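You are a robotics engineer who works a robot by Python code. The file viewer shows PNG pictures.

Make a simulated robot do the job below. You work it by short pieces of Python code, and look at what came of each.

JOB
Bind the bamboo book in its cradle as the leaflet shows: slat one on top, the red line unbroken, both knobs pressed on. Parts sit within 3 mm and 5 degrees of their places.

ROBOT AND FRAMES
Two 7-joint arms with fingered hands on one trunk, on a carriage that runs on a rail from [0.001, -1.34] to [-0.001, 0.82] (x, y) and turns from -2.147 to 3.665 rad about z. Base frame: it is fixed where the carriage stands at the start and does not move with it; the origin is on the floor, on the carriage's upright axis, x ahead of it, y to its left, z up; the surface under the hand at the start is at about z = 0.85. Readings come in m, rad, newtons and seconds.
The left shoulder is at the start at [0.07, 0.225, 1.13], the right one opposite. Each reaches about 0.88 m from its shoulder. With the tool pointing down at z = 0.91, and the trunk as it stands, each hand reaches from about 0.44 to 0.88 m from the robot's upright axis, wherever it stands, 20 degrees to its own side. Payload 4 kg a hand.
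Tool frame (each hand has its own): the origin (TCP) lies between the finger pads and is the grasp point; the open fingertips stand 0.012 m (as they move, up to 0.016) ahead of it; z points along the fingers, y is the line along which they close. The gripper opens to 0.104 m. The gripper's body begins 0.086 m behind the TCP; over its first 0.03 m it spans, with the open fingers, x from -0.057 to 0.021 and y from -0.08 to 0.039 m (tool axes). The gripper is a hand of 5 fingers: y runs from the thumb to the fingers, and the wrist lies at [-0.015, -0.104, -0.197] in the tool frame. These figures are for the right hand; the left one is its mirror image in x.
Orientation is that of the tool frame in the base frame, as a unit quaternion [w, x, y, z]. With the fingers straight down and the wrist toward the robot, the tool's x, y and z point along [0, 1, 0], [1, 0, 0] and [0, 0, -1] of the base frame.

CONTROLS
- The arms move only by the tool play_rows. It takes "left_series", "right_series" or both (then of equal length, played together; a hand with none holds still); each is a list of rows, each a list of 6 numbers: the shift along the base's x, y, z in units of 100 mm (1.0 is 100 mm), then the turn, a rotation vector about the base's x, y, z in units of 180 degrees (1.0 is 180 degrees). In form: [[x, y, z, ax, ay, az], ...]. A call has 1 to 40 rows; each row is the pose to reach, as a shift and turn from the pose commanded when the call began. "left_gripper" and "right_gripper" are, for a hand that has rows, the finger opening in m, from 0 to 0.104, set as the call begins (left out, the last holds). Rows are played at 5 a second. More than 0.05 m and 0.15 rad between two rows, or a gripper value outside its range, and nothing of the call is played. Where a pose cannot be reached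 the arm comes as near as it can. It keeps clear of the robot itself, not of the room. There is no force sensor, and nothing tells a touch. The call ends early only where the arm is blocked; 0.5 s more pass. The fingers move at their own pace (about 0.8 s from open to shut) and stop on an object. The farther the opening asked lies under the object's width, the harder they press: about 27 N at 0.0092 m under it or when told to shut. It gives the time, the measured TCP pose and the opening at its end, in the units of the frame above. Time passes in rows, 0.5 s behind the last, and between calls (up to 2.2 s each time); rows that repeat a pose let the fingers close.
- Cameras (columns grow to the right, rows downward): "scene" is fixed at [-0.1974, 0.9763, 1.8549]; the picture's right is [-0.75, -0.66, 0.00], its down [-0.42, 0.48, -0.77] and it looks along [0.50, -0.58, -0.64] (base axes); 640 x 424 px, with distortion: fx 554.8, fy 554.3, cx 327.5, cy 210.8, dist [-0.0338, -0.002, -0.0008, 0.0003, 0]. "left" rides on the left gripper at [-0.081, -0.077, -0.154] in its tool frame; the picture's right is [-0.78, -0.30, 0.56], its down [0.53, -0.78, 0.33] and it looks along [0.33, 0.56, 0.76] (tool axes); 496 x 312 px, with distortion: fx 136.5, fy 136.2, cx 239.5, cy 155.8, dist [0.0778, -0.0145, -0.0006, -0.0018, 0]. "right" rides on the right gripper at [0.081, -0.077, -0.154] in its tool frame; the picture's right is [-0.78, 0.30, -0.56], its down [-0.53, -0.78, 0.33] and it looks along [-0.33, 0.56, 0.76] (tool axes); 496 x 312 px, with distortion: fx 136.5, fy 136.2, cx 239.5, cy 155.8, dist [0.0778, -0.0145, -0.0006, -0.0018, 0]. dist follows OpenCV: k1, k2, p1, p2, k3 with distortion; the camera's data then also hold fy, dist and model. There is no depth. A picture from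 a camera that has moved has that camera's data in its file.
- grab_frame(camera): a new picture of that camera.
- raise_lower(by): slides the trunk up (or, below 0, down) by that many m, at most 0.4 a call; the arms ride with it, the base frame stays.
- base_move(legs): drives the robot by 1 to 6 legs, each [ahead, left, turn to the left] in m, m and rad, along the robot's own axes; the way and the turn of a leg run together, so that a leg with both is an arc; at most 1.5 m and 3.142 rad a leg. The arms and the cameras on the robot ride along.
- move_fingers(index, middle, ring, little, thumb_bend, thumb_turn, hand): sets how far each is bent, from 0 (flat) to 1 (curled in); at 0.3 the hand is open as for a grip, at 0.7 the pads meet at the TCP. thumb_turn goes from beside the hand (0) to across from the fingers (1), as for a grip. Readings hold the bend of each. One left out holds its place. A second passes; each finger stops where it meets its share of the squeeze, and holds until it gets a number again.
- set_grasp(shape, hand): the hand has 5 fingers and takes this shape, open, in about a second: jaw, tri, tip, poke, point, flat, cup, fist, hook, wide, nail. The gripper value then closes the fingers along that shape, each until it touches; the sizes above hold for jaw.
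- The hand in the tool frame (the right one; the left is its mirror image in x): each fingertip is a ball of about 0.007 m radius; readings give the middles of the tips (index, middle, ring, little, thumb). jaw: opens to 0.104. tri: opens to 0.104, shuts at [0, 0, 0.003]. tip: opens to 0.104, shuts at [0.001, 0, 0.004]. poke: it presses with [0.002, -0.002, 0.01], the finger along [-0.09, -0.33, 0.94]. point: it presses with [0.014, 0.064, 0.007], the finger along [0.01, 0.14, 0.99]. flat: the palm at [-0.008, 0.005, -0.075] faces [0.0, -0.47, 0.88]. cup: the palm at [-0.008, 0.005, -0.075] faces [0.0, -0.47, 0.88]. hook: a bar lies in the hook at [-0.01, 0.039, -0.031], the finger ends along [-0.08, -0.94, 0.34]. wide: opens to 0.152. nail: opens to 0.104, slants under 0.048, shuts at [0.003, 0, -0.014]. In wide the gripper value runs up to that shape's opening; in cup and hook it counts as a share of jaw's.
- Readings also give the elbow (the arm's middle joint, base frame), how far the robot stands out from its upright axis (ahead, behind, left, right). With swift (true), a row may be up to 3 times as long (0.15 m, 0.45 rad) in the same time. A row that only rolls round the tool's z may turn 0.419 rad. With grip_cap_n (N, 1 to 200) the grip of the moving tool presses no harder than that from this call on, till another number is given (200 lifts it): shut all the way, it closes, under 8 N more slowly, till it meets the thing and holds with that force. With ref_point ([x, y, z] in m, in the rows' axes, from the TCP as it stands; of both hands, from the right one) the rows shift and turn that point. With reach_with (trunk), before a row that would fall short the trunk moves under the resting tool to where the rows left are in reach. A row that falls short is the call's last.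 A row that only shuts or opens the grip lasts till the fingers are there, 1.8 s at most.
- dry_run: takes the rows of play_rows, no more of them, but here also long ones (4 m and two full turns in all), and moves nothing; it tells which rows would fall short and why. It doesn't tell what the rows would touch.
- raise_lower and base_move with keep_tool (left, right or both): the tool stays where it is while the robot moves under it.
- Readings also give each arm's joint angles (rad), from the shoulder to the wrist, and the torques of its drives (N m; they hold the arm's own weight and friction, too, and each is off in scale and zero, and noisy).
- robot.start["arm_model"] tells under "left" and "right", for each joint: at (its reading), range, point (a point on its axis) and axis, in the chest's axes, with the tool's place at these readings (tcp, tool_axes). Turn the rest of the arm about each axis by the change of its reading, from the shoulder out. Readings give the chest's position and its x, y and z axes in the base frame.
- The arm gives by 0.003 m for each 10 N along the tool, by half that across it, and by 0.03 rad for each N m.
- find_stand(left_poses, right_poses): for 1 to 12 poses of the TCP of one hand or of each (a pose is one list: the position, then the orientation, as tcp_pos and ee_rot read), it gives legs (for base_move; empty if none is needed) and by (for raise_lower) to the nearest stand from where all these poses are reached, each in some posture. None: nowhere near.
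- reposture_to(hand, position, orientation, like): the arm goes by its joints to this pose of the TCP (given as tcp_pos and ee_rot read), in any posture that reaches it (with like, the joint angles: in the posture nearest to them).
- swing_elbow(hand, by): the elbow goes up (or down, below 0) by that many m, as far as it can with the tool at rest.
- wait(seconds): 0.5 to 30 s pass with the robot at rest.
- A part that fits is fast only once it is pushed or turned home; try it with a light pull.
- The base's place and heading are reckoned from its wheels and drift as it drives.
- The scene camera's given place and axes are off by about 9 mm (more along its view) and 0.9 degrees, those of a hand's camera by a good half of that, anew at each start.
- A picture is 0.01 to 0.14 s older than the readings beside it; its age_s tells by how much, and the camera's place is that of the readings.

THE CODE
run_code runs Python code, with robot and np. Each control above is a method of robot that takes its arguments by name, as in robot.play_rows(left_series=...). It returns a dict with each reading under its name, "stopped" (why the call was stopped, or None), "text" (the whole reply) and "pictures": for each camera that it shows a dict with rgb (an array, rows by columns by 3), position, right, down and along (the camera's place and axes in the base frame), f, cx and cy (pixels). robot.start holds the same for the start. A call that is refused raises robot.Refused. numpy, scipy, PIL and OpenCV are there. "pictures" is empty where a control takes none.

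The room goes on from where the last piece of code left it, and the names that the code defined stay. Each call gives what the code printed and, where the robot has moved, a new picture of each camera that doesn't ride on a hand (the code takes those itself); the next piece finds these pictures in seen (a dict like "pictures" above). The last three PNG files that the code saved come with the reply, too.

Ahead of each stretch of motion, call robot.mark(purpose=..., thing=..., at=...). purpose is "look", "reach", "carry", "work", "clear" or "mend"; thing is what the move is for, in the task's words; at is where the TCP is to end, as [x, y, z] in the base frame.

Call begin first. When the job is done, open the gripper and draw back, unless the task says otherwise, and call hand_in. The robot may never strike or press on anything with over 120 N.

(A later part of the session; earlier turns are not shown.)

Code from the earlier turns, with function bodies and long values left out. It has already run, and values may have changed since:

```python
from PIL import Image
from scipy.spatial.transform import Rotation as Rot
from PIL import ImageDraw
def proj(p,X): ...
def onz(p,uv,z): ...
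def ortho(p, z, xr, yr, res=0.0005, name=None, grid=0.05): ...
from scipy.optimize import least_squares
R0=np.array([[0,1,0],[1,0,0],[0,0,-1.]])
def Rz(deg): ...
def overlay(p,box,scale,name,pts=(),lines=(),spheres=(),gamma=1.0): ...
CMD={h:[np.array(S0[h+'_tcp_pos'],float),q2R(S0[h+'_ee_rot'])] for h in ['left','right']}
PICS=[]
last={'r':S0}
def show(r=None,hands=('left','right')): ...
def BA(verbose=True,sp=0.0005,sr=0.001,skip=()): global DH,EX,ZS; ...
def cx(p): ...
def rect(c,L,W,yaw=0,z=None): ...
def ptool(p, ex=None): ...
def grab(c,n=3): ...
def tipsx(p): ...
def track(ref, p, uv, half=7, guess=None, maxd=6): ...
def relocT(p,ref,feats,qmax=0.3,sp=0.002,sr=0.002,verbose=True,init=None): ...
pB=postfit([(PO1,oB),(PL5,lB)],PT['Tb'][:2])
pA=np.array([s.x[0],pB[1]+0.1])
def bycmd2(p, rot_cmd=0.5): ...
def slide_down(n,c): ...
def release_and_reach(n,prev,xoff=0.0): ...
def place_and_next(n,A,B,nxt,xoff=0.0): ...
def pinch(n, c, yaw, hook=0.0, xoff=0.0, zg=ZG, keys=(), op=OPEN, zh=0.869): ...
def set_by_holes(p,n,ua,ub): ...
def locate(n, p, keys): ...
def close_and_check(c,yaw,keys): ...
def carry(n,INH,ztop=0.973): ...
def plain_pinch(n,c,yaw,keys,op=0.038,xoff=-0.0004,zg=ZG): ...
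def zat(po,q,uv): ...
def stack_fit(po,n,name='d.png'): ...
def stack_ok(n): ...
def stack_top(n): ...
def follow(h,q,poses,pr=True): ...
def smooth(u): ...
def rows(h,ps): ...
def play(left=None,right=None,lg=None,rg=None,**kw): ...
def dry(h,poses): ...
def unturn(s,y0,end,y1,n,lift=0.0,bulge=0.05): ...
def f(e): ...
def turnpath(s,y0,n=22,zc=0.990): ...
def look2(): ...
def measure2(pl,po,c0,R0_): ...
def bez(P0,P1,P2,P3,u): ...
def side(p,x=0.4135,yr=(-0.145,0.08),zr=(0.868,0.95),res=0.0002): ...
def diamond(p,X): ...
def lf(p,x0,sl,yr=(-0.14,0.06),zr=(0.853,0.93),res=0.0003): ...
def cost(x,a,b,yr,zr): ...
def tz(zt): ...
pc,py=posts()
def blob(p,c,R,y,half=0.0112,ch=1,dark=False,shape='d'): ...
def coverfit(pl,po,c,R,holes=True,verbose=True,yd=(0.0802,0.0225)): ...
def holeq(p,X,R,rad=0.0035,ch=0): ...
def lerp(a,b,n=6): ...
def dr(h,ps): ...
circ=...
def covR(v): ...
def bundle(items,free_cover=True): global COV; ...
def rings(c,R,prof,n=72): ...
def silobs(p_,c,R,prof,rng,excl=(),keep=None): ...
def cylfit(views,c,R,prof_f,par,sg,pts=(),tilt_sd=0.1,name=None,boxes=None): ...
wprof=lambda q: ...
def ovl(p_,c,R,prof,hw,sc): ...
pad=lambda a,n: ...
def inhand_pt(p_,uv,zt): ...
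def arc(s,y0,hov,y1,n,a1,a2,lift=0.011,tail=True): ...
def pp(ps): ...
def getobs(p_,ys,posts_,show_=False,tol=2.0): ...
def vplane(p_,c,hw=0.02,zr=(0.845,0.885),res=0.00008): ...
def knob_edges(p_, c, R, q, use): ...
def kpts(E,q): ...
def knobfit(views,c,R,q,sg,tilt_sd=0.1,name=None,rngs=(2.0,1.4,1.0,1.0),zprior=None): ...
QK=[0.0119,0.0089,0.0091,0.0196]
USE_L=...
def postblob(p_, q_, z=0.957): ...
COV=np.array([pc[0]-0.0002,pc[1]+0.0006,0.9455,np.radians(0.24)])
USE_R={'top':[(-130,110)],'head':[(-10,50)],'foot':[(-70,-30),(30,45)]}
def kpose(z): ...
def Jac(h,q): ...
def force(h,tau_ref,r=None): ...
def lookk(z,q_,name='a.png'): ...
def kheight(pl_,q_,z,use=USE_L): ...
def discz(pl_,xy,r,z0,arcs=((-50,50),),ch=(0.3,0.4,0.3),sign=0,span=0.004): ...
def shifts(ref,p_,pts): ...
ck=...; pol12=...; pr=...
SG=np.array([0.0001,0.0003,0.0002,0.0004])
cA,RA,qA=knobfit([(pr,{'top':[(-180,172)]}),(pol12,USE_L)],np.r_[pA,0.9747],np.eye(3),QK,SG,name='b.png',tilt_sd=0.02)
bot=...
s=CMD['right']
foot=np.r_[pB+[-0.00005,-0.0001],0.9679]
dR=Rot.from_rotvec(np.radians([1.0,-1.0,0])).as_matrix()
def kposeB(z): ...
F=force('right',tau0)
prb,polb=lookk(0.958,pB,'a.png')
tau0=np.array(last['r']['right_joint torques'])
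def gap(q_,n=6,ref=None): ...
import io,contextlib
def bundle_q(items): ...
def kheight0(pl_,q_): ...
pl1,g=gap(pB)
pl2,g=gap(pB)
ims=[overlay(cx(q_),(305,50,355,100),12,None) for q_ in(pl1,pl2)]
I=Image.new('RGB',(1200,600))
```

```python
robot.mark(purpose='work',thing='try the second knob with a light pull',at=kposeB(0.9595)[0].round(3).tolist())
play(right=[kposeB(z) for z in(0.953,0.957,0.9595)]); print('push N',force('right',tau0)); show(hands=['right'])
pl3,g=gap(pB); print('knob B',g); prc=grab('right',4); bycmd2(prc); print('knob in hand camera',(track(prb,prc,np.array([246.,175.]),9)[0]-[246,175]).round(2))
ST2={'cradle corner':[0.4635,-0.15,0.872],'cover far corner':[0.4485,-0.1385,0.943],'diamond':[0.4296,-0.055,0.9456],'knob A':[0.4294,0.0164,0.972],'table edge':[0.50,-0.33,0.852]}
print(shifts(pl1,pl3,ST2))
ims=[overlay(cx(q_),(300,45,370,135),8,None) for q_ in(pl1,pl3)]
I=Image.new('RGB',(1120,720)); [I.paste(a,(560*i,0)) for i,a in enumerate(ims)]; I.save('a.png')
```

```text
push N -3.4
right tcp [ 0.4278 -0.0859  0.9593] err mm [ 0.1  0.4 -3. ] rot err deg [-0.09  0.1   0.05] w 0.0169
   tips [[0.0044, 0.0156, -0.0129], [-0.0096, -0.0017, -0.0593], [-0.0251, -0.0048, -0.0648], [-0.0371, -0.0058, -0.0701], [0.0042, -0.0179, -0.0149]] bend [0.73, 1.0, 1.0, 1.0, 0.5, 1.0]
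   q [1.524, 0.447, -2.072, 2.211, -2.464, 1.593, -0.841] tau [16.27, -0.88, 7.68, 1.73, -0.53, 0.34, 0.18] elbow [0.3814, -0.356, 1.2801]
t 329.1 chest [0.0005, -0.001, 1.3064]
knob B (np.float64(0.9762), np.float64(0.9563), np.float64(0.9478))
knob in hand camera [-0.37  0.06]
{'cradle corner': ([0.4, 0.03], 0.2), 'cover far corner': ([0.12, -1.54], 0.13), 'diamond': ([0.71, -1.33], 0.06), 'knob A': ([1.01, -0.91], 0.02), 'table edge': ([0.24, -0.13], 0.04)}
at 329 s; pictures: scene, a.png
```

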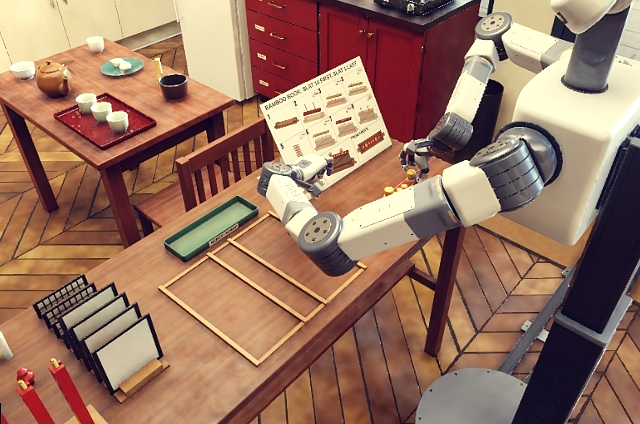

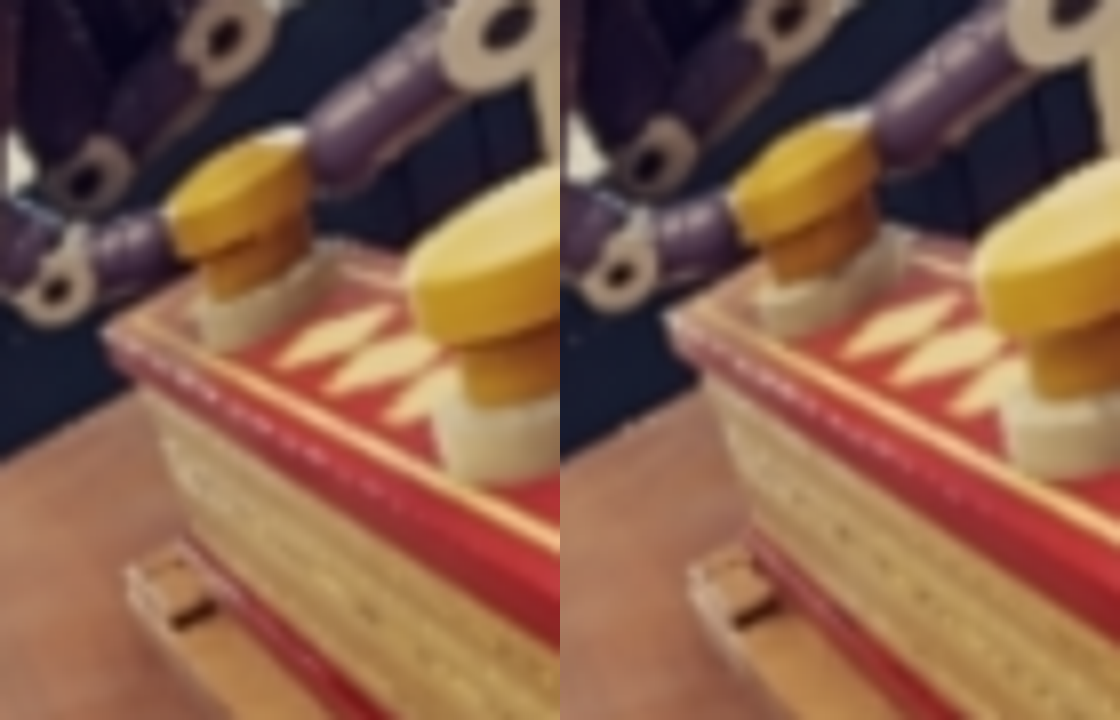

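```python
robot.mark(purpose='work',thing='set the book back down in its cradle',at=kposeB(0.9535)[0].round(3).tolist())
play(right=[kposeB(z) for z in(0.957,0.9545,0.9535)]); print('push N',force('right',tau0)); show(hands=['right'])
pl4,g=gap(pB); print('knob B',g); print(shifts(pl1,pl4,ST2))
ims=[overlay(cx(q_),(300,45,450,195),4,None) for q_ in(pl1,pl4)]
I=Image.new('RGB',(1200,600)); [I.paste(a,(600*i,0)) for i,a in enumerate(ims)]; I.save('a.png')
```

```text
push N 4.1
right tcp [ 0.4297 -0.0873  0.9573] err mm [ 2. -1.  1.] rot err deg [-0.08 -0.31  0.05] w 0.0174
   tips [[0.0037, 0.016, -0.0136], [-0.0096, -0.0017, -0.0593], [-0.0251, -0.0048, -0.0648], [-0.0371, -0.0058, -0.0701], [0.0042, -0.0179, -0.0149]] bend [0.73, 1.0, 1.0, 1.0, 0.5, 1.0]
   q [1.517, 0.447, -2.077, 2.203, -2.478, 1.59, -0.84] tau [12.91, -1.38, 5.95, 1.81, -0.33, -0.65, 0.21] elbow [0.3826, -0.3558, 1.2829]
t 329.8 chest [-0.0007, -0.0001, 1.3068]
knob B (np.float64(0.9749), np.float64(0.9549), np.float64(0.9459))
{'cradle corner': ([0.15, 0.27], 0.15), 'cover far corner': ([-0.24, 0.21], 0.1), 'diamond': ([-0.1, 0.18], 0.04), 'knob A': ([-0.47, 0.45], 0.02), 'table edge': ([0.11, 0.03], 0.04)}
at 330 s; pictures: scene, a.png
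```

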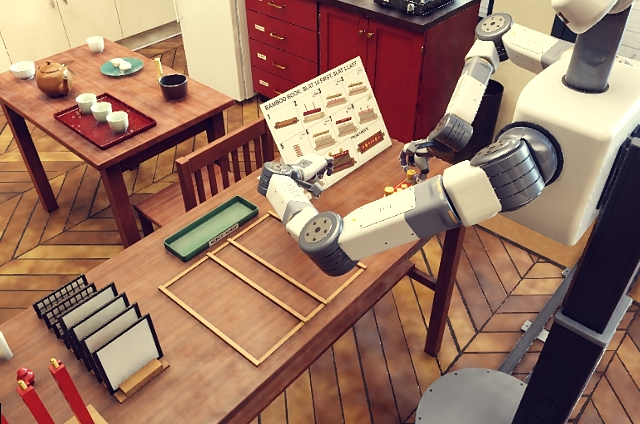

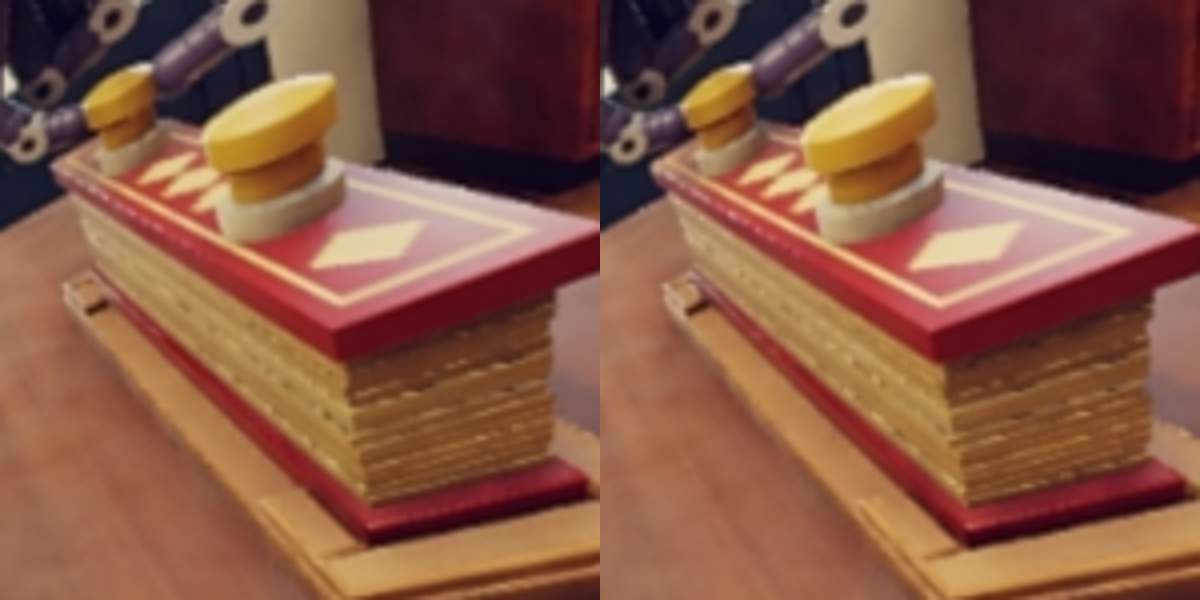

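```python
s=CMD['right']; RH=Rz(-20)@R0
nB=kposeB(0.9545); tA=np.r_[pA,0.9715]-RH@np.array([0.0030,-0.0006,-0.0145])-np.array([0.0015,-0.0005,-0.0014]); print(nB[0],tA)
ps=[(nB[0]+[0,0,0.010],nB[1]),(nB[0]+[0,0.002,0.024],RH),(nB[0]+[0,0.022,0.032],RH),(nB[0]+[0,0.055,0.034],RH),(tA+[0,-0.016,0.031],RH),(tA+[0,-0.002,0.023],RH),(tA+[0,0,0.010],RH),(tA+[0,0,0.002],RH),(tA,RH)]
r=dry('right',ps+[(tA-[0,0,0.008],RH)])
if 'every row' in r['text']:
    robot.mark(purpose='clear',thing='second knob',at=ps[1][0].round(3).tolist())
    play(right=[nB,nB],rg=0.036)
    robot.mark(purpose='reach',thing='first knob',at=tA.round(3).tolist())
    play(right=ps); show(hands=['right'])
    prA=grab('right',4); bycmd2(prA); plA,g=gap(pA); print('knob A',g)
    cA,_,_=knobfit([(prA,{'top':[(-130,110)],'head':[(-10,50)]})],np.r_[pA,0.9753],np.eye(3),QK,SG,tilt_sd=0.001,zprior=(0.9753,0.0001))
    t,Rt=ptool(prA); print('knob in tool frame',(Rt.T@(cA-t)*1000).round(1))
    a=overlay(cx(prA),(205,140,285,220),7,None,spheres=[(x,0.007) for x in tipsx(prA)[[0,4]]]); b=overlay(cx(plA),(320,40,420,120),7,None)
    I=Image.new('RGB',(1260,560)); I.paste(a,(0,0)); I.paste(b,(560,0)); I.save('a.png')
```

```text
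[ 0.4279919  -0.08602953  0.94284494] [0.42741094 0.01387333 0.9584    ]
every row is in reach
right fingertips at the last pose, as now bent (base frame): [[0.445, 0.012, 0.963], [0.424, 0.006, 1.008], [0.416, -0.008, 1.014], [0.411, -0.019, 1.019], [0.414, 0.023, 0.964]]
right tcp [0.429  0.0147 0.9588] err mm [1.6 0.8 0.4] rot err deg [ 0.35  0.1  -0.2 ] w 0.036
   tips [[0.0006, 0.0256, -0.0131], [-0.0092, -0.0038, -0.0468], [-0.025, -0.0074, -0.0557], [-0.0359, -0.008, -0.0624], [0.0014, -0.0256, -0.0147]] bend [0.66, 0.93, 0.95, 0.96, 0.47, 1.0]
   q [1.489, 0.138, -1.979, 1.988, -2.313, 1.66, -0.813] tau [15.29, -0.55, 6.73, 1.27, -0.43, -0.14, 0.12] elbow [0.4109, -0.2526, 1.2671]
t 332.8 chest [0.0006, -0.0002, 1.304]
knob A (np.float64(0.9757), np.float64(0.955), np.float64(0.9455))
top [0.4303 0.0154 0.9753] tilt deg [-0. -0.] size mm [12.02  9.09  9.1  19.6 ] sd [0.17 0.21 0.1 ] [0.1 0.1]
knob in tool frame [  2.2   1.  -17.8]
at 333 s; pictures: scene, a.png
```

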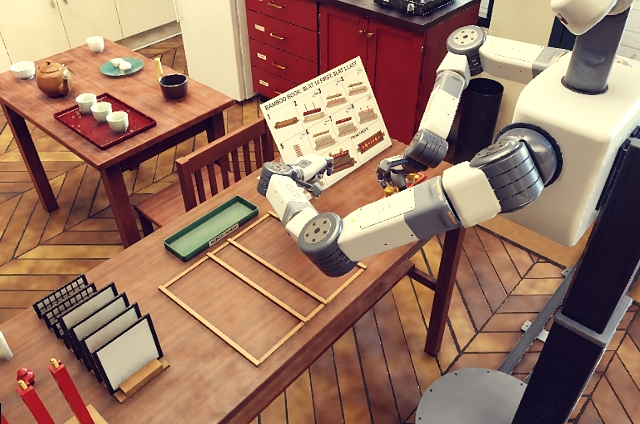

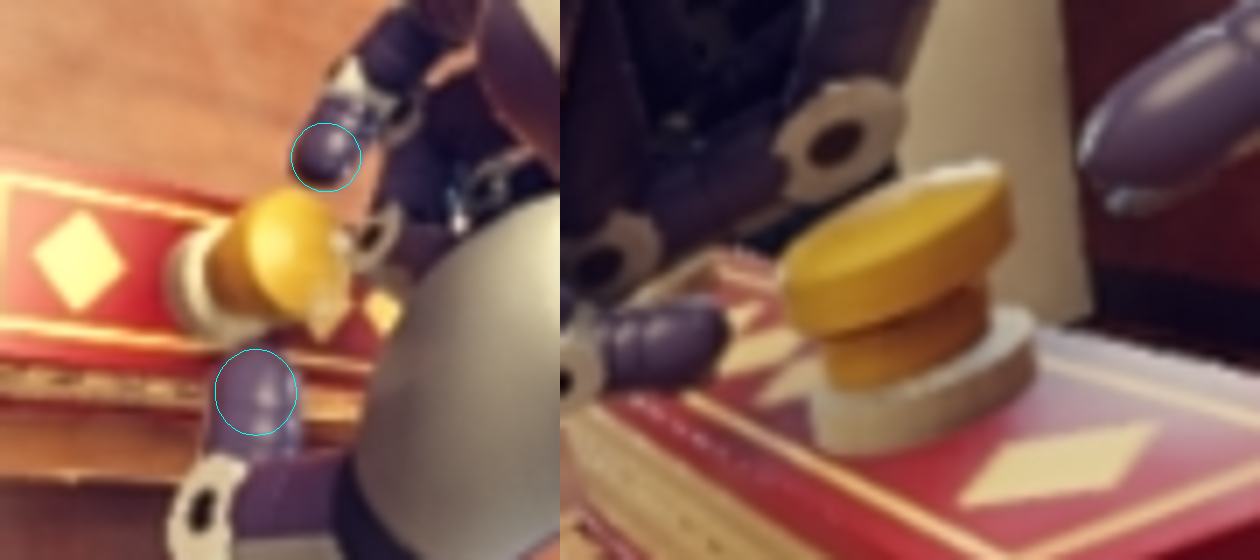

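```python
tA2=tA+RH@np.array([-0.0005,0.0012,0])+[0,0,-0.0005]
robot.mark(purpose='work',thing='press the first knob on and try it with a light pull',at=tA2.round(3).tolist())
play(right=[(tA2,RH)],rg=0.012,grip_cap_n=12); show(hands=['right']); tau0=np.array(last['r']['right_joint torques'])
prA1=grab('right',4); bycmd2(prA1); plA1,g=gap(pA); print('gripped',g)
play(right=[(tA2-[0,0,z],RH) for z in(0.003,0.006,0.008)]); print('push N',force('right',tau0)); plA2,g=gap(pA); print('pushed',g)
play(right=[(tA2+[0,0,z],RH) for z in(-0.002,0.002,0.0042)]); print('push N',force('right',tau0)); show(hands=['right'])
prA3=grab('right',4); bycmd2(prA3); plA3,g=gap(pA); print('pulled',g,'knob in hand camera',(track(prA1,prA3,np.array([246.,175.]),9)[0]-[246,175]).round(2))
ST3={'cradle corner':[0.4635,-0.15,0.872],'table edge':[0.50,-0.33,0.852],'cradle near':[0.4635,0.078,0.872],'diamond A':[0.4296,0.047,0.9456],'cover corner':[0.4485,0.072,0.942],'back cover corner':[0.4485,0.071,0.878],'knob A':[0.4294,0.0164,0.972]}
print(shifts(plA1,plA3,ST3))
ims=[overlay(cx(q_),(330,50,450,190),5,None) for q_ in(plA1,plA3)]
I=Image.new('RGB',(1200,700)); [I.paste(a,(600*i,0)) for i,a in enumerate(ims)]; I.save('a.png')
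```

```text
right tcp [0.4297 0.0115 0.9574] err mm [ 1.3 -1.5 -0.5] rot err deg [ 0.35  0.1  -0.2 ] w 0.025
   tips [[0.0032, 0.0181, -0.0146], [-0.0095, -0.0041, -0.0473], [-0.025, -0.0074, -0.0557], [-0.036, -0.0078, -0.0633], [0.0022, -0.0207, -0.0161]] bend [0.72, 0.94, 0.95, 0.97, 0.5, 1.0]
   q [1.487, 0.14, -1.983, 1.986, -2.316, 1.656, -0.813] tau [15.77, -0.53, 7.08, 1.29, -0.38, -0.01, 0.15] elbow [0.4109, -0.2526, 1.2671]
t 333.5 chest [0.0008, -0.0002, 1.304]
gripped (np.float64(0.9754), np.float64(0.9548), np.float64(0.9453))
push N -1.7
pushed (np.float64(0.9752), np.float64(0.9549), np.float64(0.9462))
push N -3.7
right tcp [0.4304 0.0144 0.9602] err mm [ 2.   1.4 -1.9] rot err deg [ 0.35  0.1  -0.2 ] w 0.0128
   tips [[0.0026, 0.0136, -0.0141], [-0.008, -0.0035, -0.0562], [-0.0247, -0.0059, -0.0632], [-0.0355, -0.0071, -0.0678], [0.0025, -0.0168, -0.0151]] bend [0.74, 0.99, 1.0, 1.0, 0.5, 1.0]
   q [1.494, 0.138, -1.976, 1.99, -2.306, 1.66, -0.815] tau [17.07, -0.98, 8.43, 1.44, -0.59, 0.22, 0.22] elbow [0.4069, -0.2521, 1.2701]
t 336.4 chest [-0.0004, -0.0001, 1.3033]
pulled (np.float64(0.9776), np.float64(0.9523), np.float64(0.9436)) knob in hand camera [ 3.75 -1.58]
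{'cradle corner': ([0.18, -0.04], 0.13), 'table edge': ([-0.57, 0.27], 0.04), 'cradle near': ([2.31, 1.84], 0.21), 'diamond A': ([4.72, -2.34], 0.51), 'cover corner': ([-4.26, 0.15], 0.64), 'back cover corner': ([0.5, -0.5], 0.34), 'knob A': ([-3.36, 1.05], 0.32)}
at 336 s; pictures: scene, a.png
```

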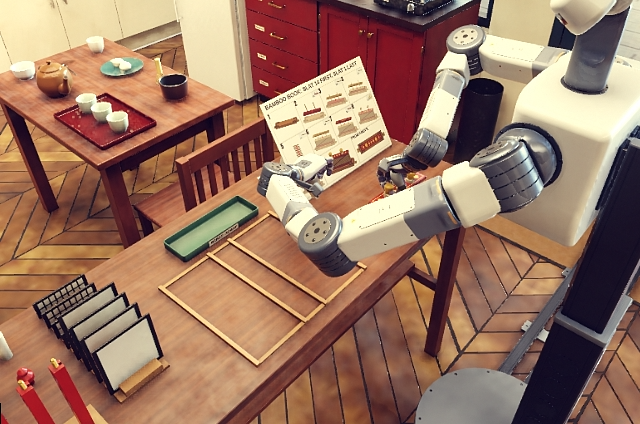

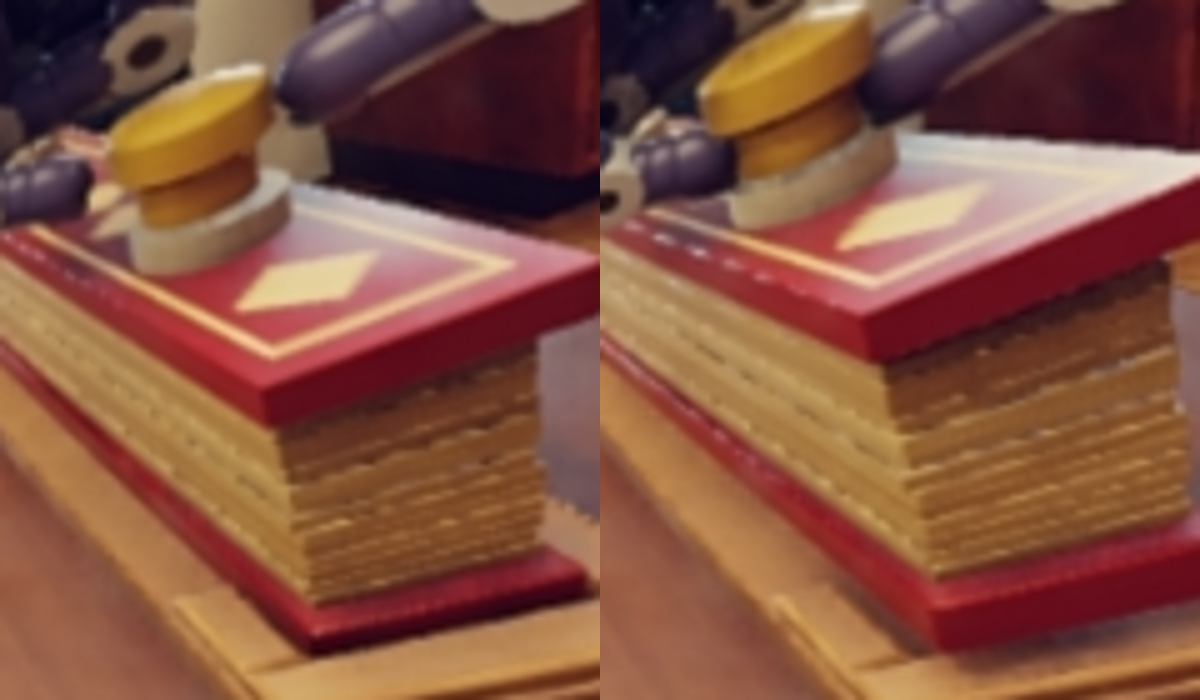

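```python
plA1b=PICS[plA1['id']]; plh3=grab('left',6); EX[plh3['id']]=EX[plA1['id']].copy(); prh=grab('right',5); bycmd2(prh)
bundle_q([(prA1,getobs(prA1,(0.08,0),[]))])
c,R=covR(COV); BK=[rect(np.r_[pc[:2],0.880],0.21,0.038,py),rect(np.r_[pc[:2],0.870],0.21,0.038,py),rect(c,0.21,0.038,py)]
a=overlay(cx(plA1),(300,40,496,230),4,None,lines=BK); b=overlay(cx(plh3),(300,40,496,230),4,None,lines=BK)
I=Image.new('RGB',(a.width*2,a.height)); I.paste(a,(0,0)); I.paste(b,(a.width,0)); I.save('a.png')
a=overlay(cx(prA1),(150,135,290,225),8,None,lines=BK); b=overlay(cx(prh),(150,135,290,225),8,None,lines=BK)
I=Image.new('RGB',(a.width,a.height*2)); I.paste(a,(0,0)); I.paste(b,(0,a.height)); I.save('b.png')
```

```text
at 336 s; pictures: a.png, b.png
```

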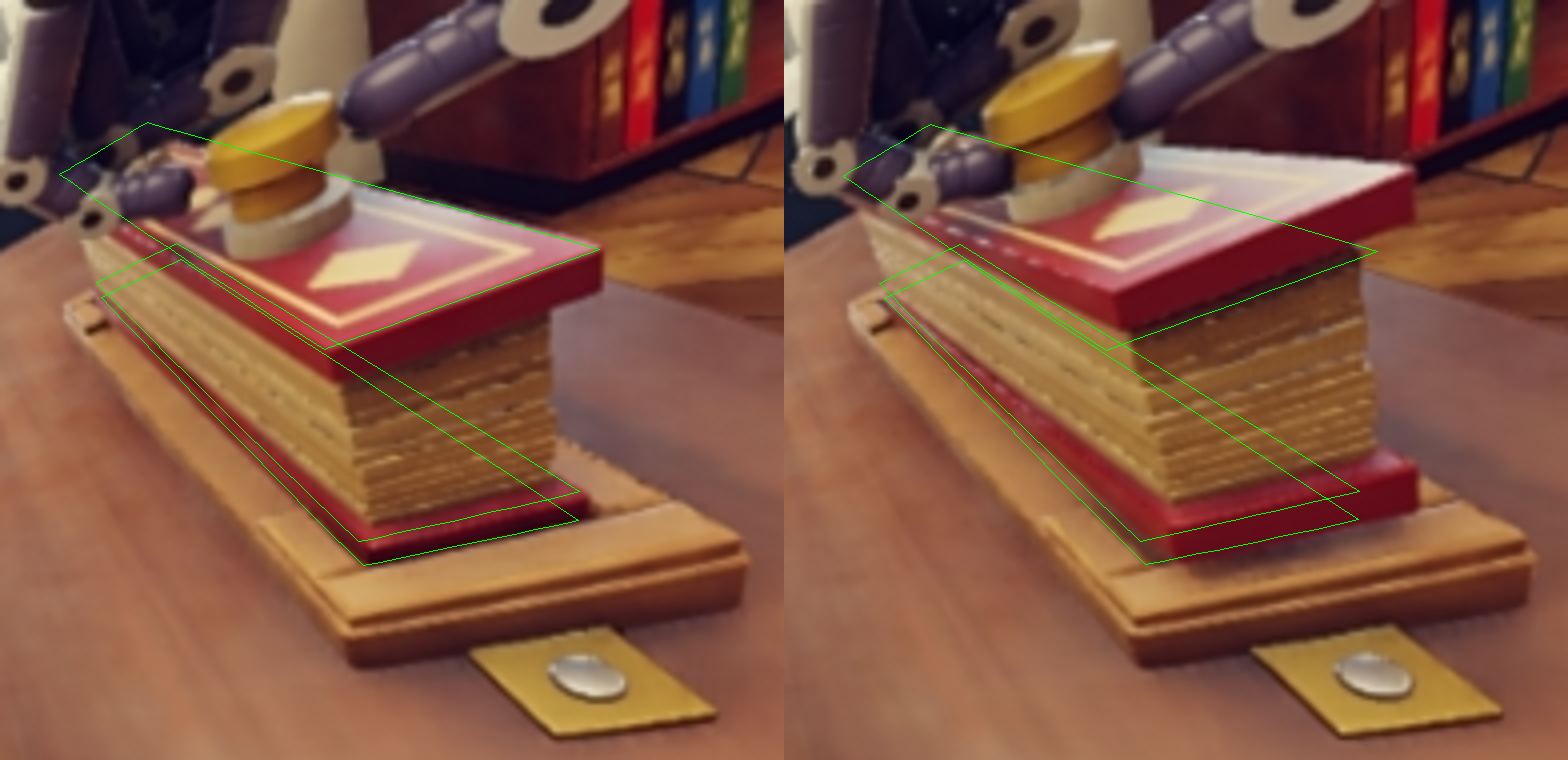

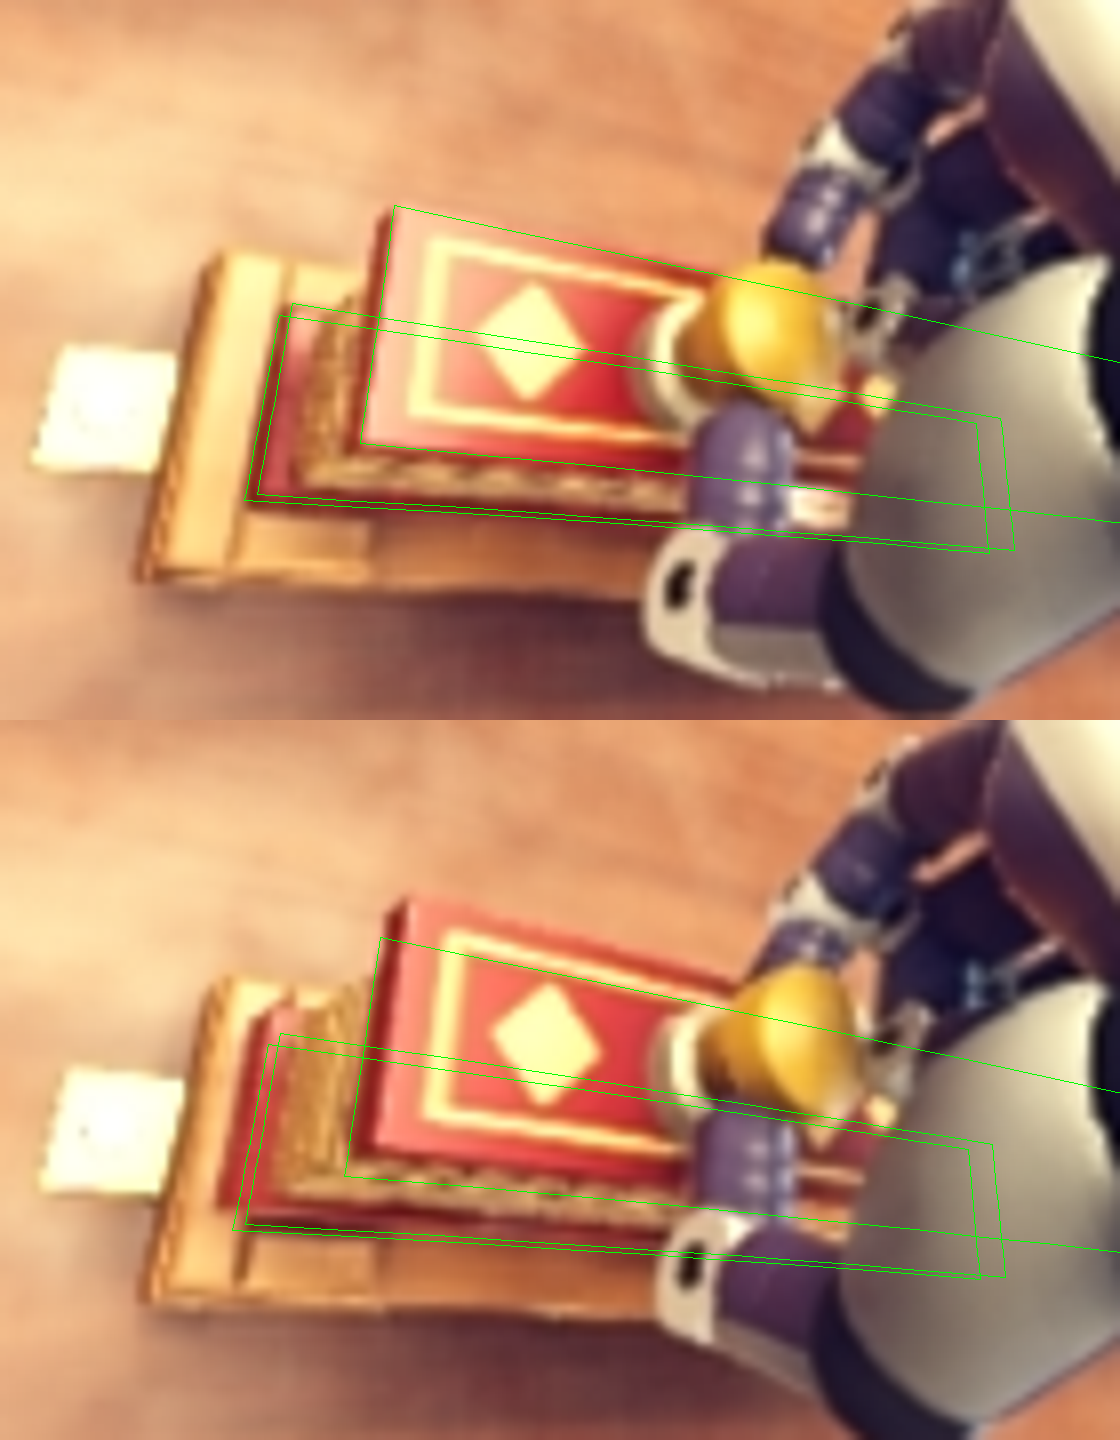

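```python
def mk(p_,uv,z,half=6): return (np.array(uv,float),onz(cx(p_),np.array(uv,float),z)[0],half)
FRs=[mk(prA1,(162.5,186),0.855,9),mk(prA1,(168,206),0.872,5),mk(prA1,(177,167),0.874,5),mk(prA1,(196,208),0.872,5),mk(prA1,(330,90),0.93,9),mk(prA1,(290,100),0.88,8),mk(prA1,(200,275),0.852,8)]
print(relocT(prh,prA1,FRs,qmax=0.4,init=EX[prh['id']],sr=0.004,sp=0.003))
FLs=[mk(plA1,(446,209),0.856,12),mk(plA1,(387,201),0.868,7),mk(plA1,(484,180),0.870,7),mk(plA1,(320,119),0.872,6),mk(plA1,(366,171),0.872,5)]
print(relocT(plh3,plA1,FLs,qmax=0.4,init=EX[plA1['id']],sr=0.004,sp=0.003))
def zoom(p_,box,sc,lines=(),pts=()):
    I=overlay(cx(p_),box,sc,None,lines=lines,pts=pts,gamma=0.8); d=ImageDraw.Draw(I)
    for u in range((box[0]//5+1)*5,box[2],5):
        d.text(((u+0.5-box[0])*sc-8,0),str(u),fill=(255,255,255))
        for v in range((box[1]//5+1)*5,box[3],5):
            x,y=(u+0.5-box[0])*sc,(v+0.5-box[1])*sc; d.ellipse([x-1,y-1,x+1,y+1],fill=(0,255,255))
    for v in range((box[1]//5+1)*5,box[3],5): d.text((0,(v+0.5-box[1])*sc-5),str(v),fill=(255,255,255))
    return I
zoom(plA1,(355,140,485,205),11).save('a.png'); zoom(plh3,(355,70,485,205),9).save('b.png')
```

```text
reloc right 220 [-3.3 -3.9  2.  -2.6  1.4 -2.6] n 6 / 7 med err 0.04 max 1.15
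[np.float64(0.11), np.float64(0.54), np.float64(0.25), np.float64(0.33), np.float64(0.05), np.float64(0.3), np.float64(0.19)]
reloc left 219 [24.6  9.9  2.3 -0.4 -0.6 -4.8] n 5 / 5 med err 0.03 max 0.17
[np.float64(0.15), np.float64(0.11), np.float64(0.15), np.float64(0.22), np.float64(0.26)]
at 336 s; pictures: a.png, b.png
```

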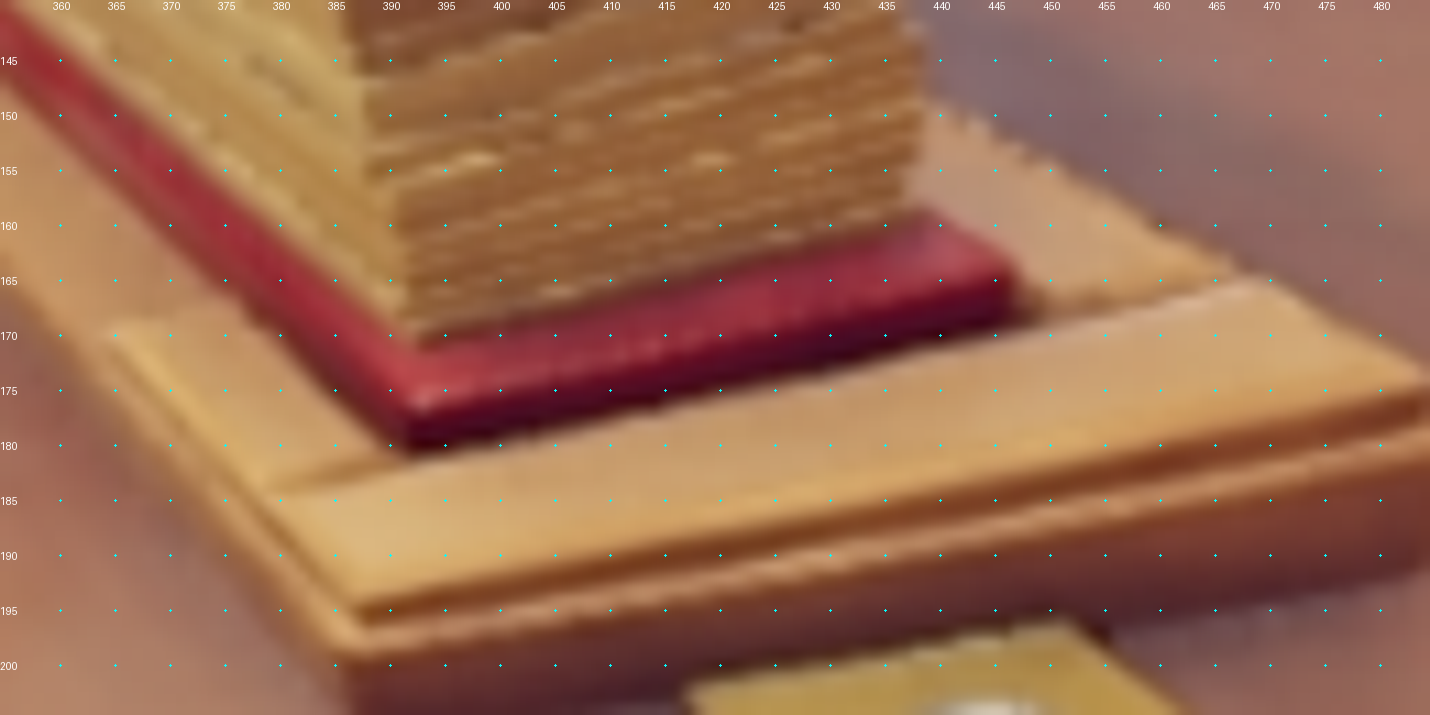

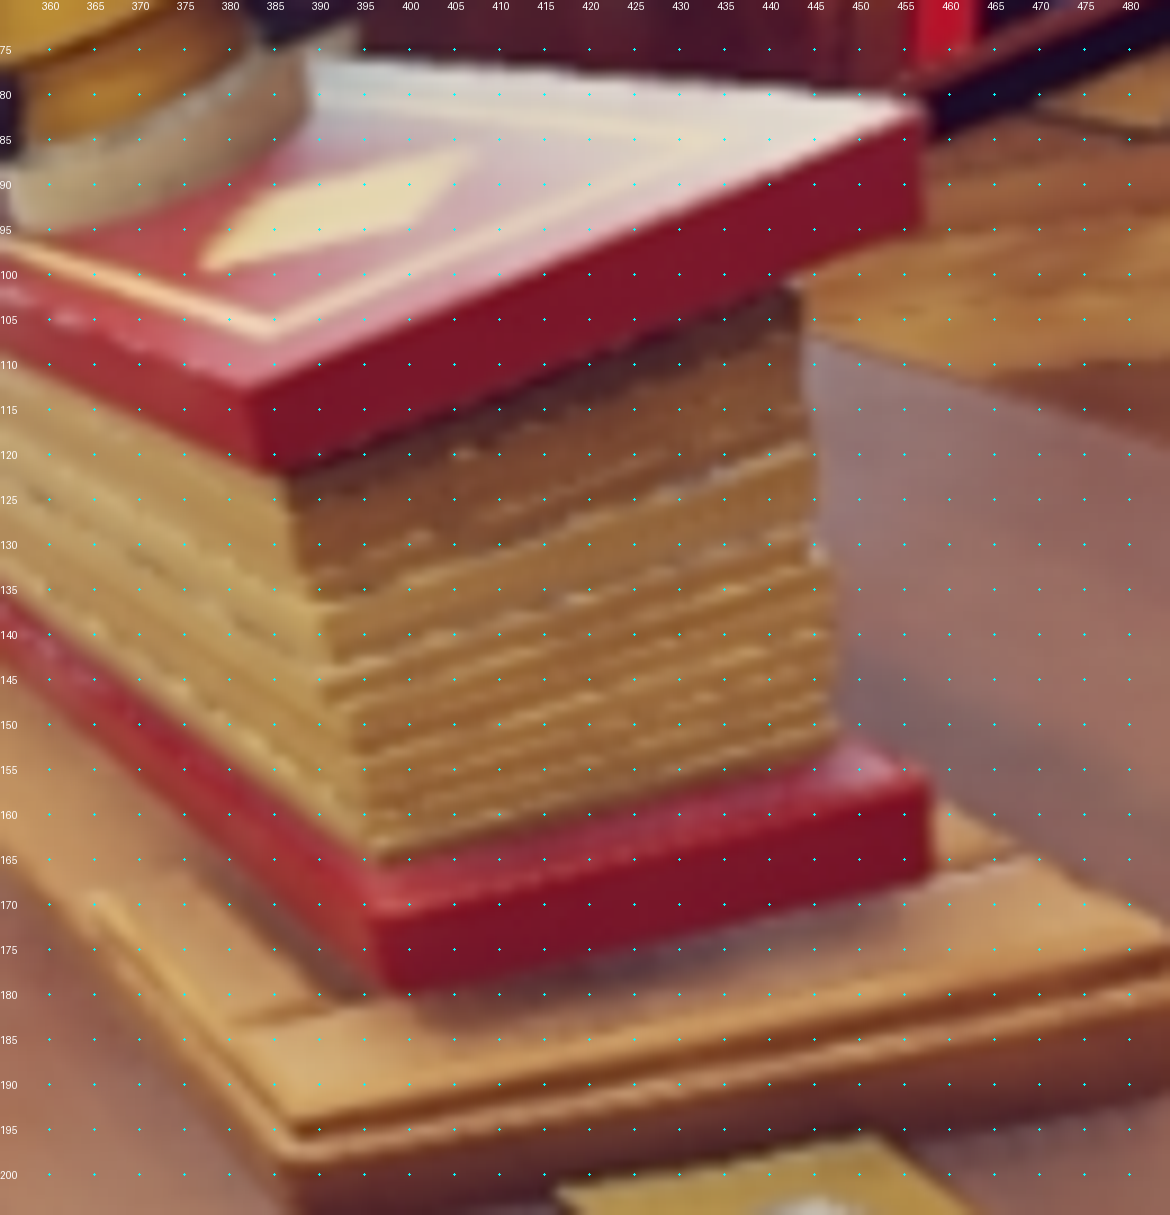

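```python
c,R=covR(COV); yE=pc[1]+0.105
XF1=np.array([0.4485,yE+0.001,0.9456]); XF2=np.array([0.4105,yE+0.001,0.9456]); XB1=np.array([0.4485,yE,0.880]); XB2=np.array([0.4105,yE,0.880]); XD=c+R@[0,0.08,0]
M=[(plA1,plh3,XF1,(383.1,128.1),(382.3,112.7),0.5),(plA1,plh3,XF2,(450,102),(457.3,81.5),0.6),(plA1,plh3,XB1,(392.5,176.5),(396.8,170.7),0.5),(plA1,plh3,XB2,(447,164),(458,156.3),0.5),
   (prA1,prh,XF1,(198.9,160.4),(200.5,156.6),0.5),(prA1,prh,XF2,(194.8,189.9),(196.5,187.6),0.5),(prA1,prh,XB2,(182,197.3),(178.5,194.9),0.6),(prA1,prh,XB1,(185.8,172.6),(183,170.8),0.6)]
O_=np.array([0.4295,pc[1]-0.105,0.870])
def fitbook(M):
    def f(x):
        Rr=Rot.from_rotvec(x[3:]).as_matrix()
        return np.concatenate([((proj(cx(b),Rr@(X-O_)+O_+x[:3])-proj(cx(a),X))-(np.array(v)-np.array(u)))/s_ for a,b,X,u,v,s_ in M]+[[x[2]/0.0005]])
    s_=least_squares(f,np.zeros(6),x_scale=1e-3); return s_
for rep in range(2):
    s_=fitbook(M); x=s_.x; Rr=Rot.from_rotvec(x[3:]).as_matrix(); T=lambda X:Rr@(X-O_)+O_+x[:3]
    if rep==0:
        for a,b in((plA1,plh3),(prA1,prh)): M.append((a,b,XD,blob(a,c,R,0.08)[0],blob(b,T(c),Rr@R,0.08)[0],0.2))
print('right bottom edge moved',(x[:3]*1000).round(1),'turn deg',np.degrees(x[3:]).round(2),'resid',s_.fun.round(1))
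for nm,X in[('knob A',np.r_[pA,0.965]),('left bottom edge',np.array([0.4295,yE,0.870]))]: print(nm,((T(X)-X)*1000).round(1))
a=ortho(cx(PICS[178]),0.8745,(0.39,0.47),(0.03,0.10),0.00012,'a.png',0.005)
a=ortho(cx(PICS[161]),0.8745,(0.39,0.47),(-0.17,-0.10),0.00012,'b.png',0.005)
print([(q_['id'],q_['cam'],q_['r'].get('t')) for q_ in PICS[9:16]])
```

```text
right bottom edge moved [-0.1 10.2  0. ] turn deg [ 4.54  0.15 -0.06] resid [ 2.   2.  -1.2  1.1  0.2  1.7  0.4  0.8  1.6 -1.2  1.3 -0.7  0.9  1.2  0.6 -2.2  2.1 -0.2  3.1 -2.5  0. ]
knob A [ 0.3  2.2 12. ]
left bottom edge [ 0.1  9.5 16.6]
[(9, 'right', 13.3), (10, 'scene', 13.3), (11, 'right', 15.8), (12, 'scene', 15.8), (13, 'right', 16.9), (14, 'scene', 16.9), (15, 'right', 24.4)]
at 336 s; pictures: a.png, b.png
```

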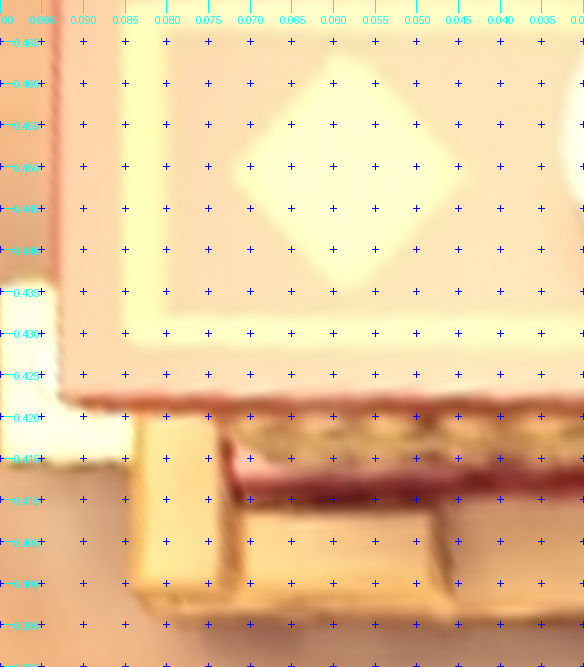

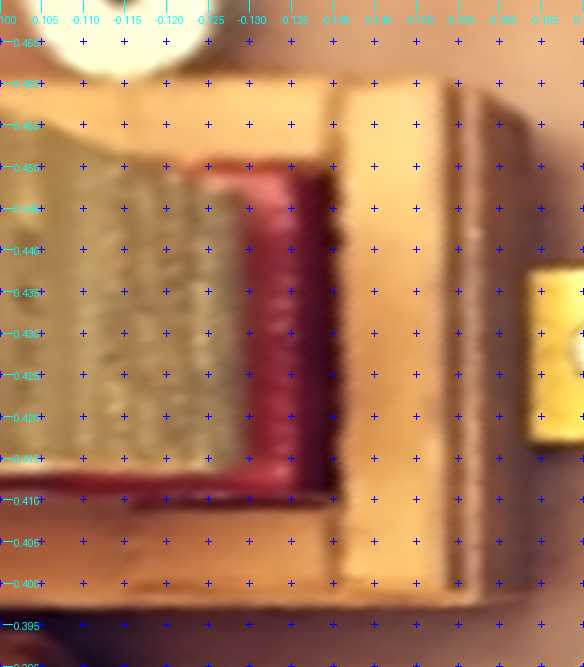

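```python
s0=[CMD['right'][0].copy(),CMD['right'][1].copy()]
robot.mark(purpose='mend',thing='set the book back into its cradle',at=(s0[0]+[0,-0.003,-0.0145]).round(3).tolist())
play(right=[(s0[0]+np.array(d)/1000,RH) for d in[(0,-0.5,-0.5),(0,-2.5,-2),(0,-4.5,-4.5),(0,-5.8,-7.2)]],rg=0.006,grip_cap_n=9); show(hands=['right'])
def bookpose(guess,name='a.png'):
    pl_=grab('left',6); pr_=grab('right',5); bycmd2(pr_)
    relocT(pr_,prA1,FRs,qmax=0.4,init=EX[pr_['id']],sr=0.004,sp=0.003); relocT(pl_,plA1,FLs,qmax=0.4,init=EX[plA1['id']],sr=0.004,sp=0.003)
    x=np.array(guess,float); c,R=covR(COV)
    for rep in range(2):
        Rr=Rot.from_rotvec(x[3:]).as_matrix(); T=lambda X:Rr@(X-O_)+O_+x[:3]; M=[]
        for a,b in((plA1,pl_),(prA1,pr_)):
            M.append((a,b,XD,blob(a,c,R,0.08)[0],blob(b,T(c),Rr@R,0.08)[0],0.2))
            for X in(XF1,XF2,XB1,XB2):
                u=proj(cx(a),X); v,q_=track(a,b,u,4,proj(cx(b),T(X)))
                if q_<0.45 and np.linalg.norm(v-proj(cx(b),T(X)))<3: M.append((a,b,X,u,v,0.8))
        x=fitbook(M).x
    Rr=Rot.from_rotvec(x[3:]).as_matrix(); T=lambda X:Rr@(X-O_)+O_+x[:3]
    print('n',len(M),'right bottom edge',(x[:3]*1000).round(1),'turn',np.degrees(x[3:]).round(2),'knob A',((T(np.r_[pA,0.965])-np.r_[pA,0.965])*1000).round(1),'left bottom edge',((T(np.array([0.4295,yE,0.870]))-np.array([0.4295,yE,0.870]))*1000).round(1))
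    a=overlay(cx(pl_),(345,75,485,205),5,None,gamma=0.8); b=overlay(cx(pr_),(155,145,235,215),9,None)
    I=Image.new('RGB',(a.width+b.width,a.height)); I.paste(a,(0,0)); I.paste(b,(a.width,0)); I.save(name); return x,pl_,pr_
x,plm,prm=bookpose([0,0.0,0,np.radians(1.9),0,0])
```

```text
right tcp [0.43   0.0079 0.9546] err mm [ 1.6  0.7 -0.3] rot err deg [ 0.16 -0.03 -0.2 ] w 0.0106
   tips [[0.0027, 0.0111, -0.0129], [-0.0077, -0.0032, -0.0585], [-0.0251, -0.0041, -0.0642], [-0.0374, -0.0057, -0.0693], [0.0023, -0.015, -0.0142]] bend [0.74, 1.0, 1.0, 1.0, 0.5, 1.0]
   q [1.489, 0.154, -1.993, 1.997, -2.325, 1.649, -0.812] tau [16.59, 0.78, 6.8, 1.39, -0.2, 0.46, 0.16] elbow [0.4078, -0.258, 1.2691]
t 338.1 chest [0.0012, 0.0016, 1.3039]
reloc right 222 [ 3.9  1.3  1.8  1.5 -0.6 -3. ] n 6 / 7 med err 0.06 max 2.52
reloc left 221 [24.9  7.7  5.6 -0.5  0.  -3.9] n 5 / 5 med err 0.06 max 0.27
n 9 right bottom edge [-0.9 -1.3 -0.1] turn [1.91 0.97 0.06] knob A [ 0.6 -4.5  5. ] left bottom edge [-1.1 -1.4  6.9]
at 338 s; pictures: scene, a.png
```

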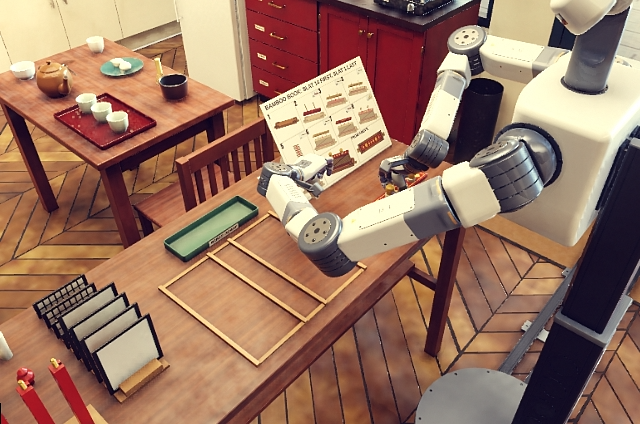

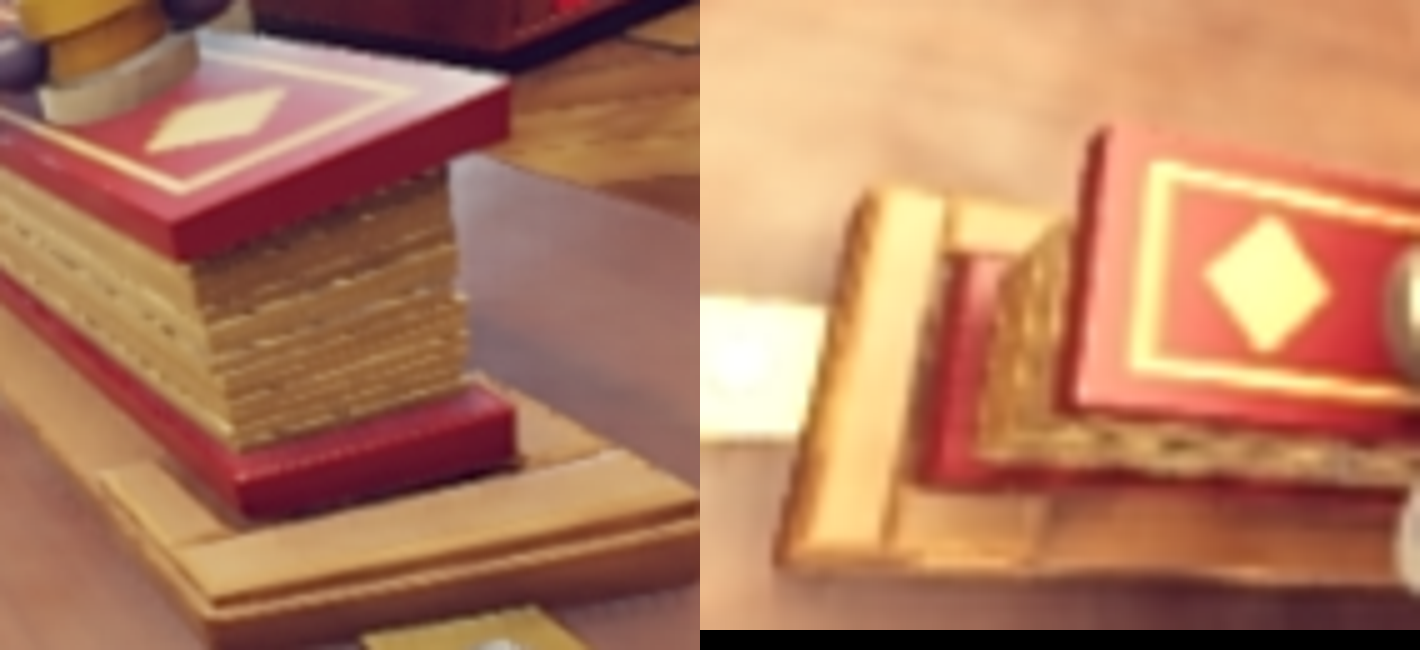

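```python
tau0=np.array(last['r']['right_joint torques'])
play(right=[(s0[0]+np.array(d)/1000,RH) for d in[(0.7,-5.4,-7.8),(0.8,-4.5,-9.8),(0.6,-3.2,-12.3),(0.2,-2.2,-14.3)]]); show(hands=['right']); print('change N',force('right',tau0))
x,plm,prm=bookpose([0,-0.0005,0,0,0,0])
```

```text
right tcp [0.4302 0.0101 0.948 ] err mm [ 1.6 -0.7  0.2] rot err deg [ 0.07 -0.09 -0.2 ] w 0.011
   tips [[0.0035, 0.0121, -0.0141], [-0.0077, -0.0032, -0.0585], [-0.0251, -0.0041, -0.0642], [-0.0374, -0.0057, -0.0693], [0.003, -0.0148, -0.0141]] bend [0.74, 1.0, 1.0, 1.0, 0.5, 1.0]
   q [1.477, 0.14, -2.0, 1.979, -2.334, 1.646, -0.806] tau [14.5, -0.28, 6.1, 1.14, -0.16, 0.0, 0.16] elbow [0.409, -0.2566, 1.2654]
t 339.2 chest [-0.0009, 0.0006, 1.3042]
change N 3.9
reloc right 224 [11.9  2.1  9.8  1.9 -3.4 -3.8] n 7 / 7 med err 0.14 max 0.59
reloc left 223 [23.5  5.9  3.1 -0.7  0.3 -4.1] n 5 / 5 med err 0.04 max 0.24
n 10 right bottom edge [ 0.4 -0.4  0. ] turn [0.25 0.33 0.1 ] knob A [ 0.6 -0.8  0.7] left bottom edge [-0.  -0.4  0.9]
at 339 s; pictures: scene, a.png
```

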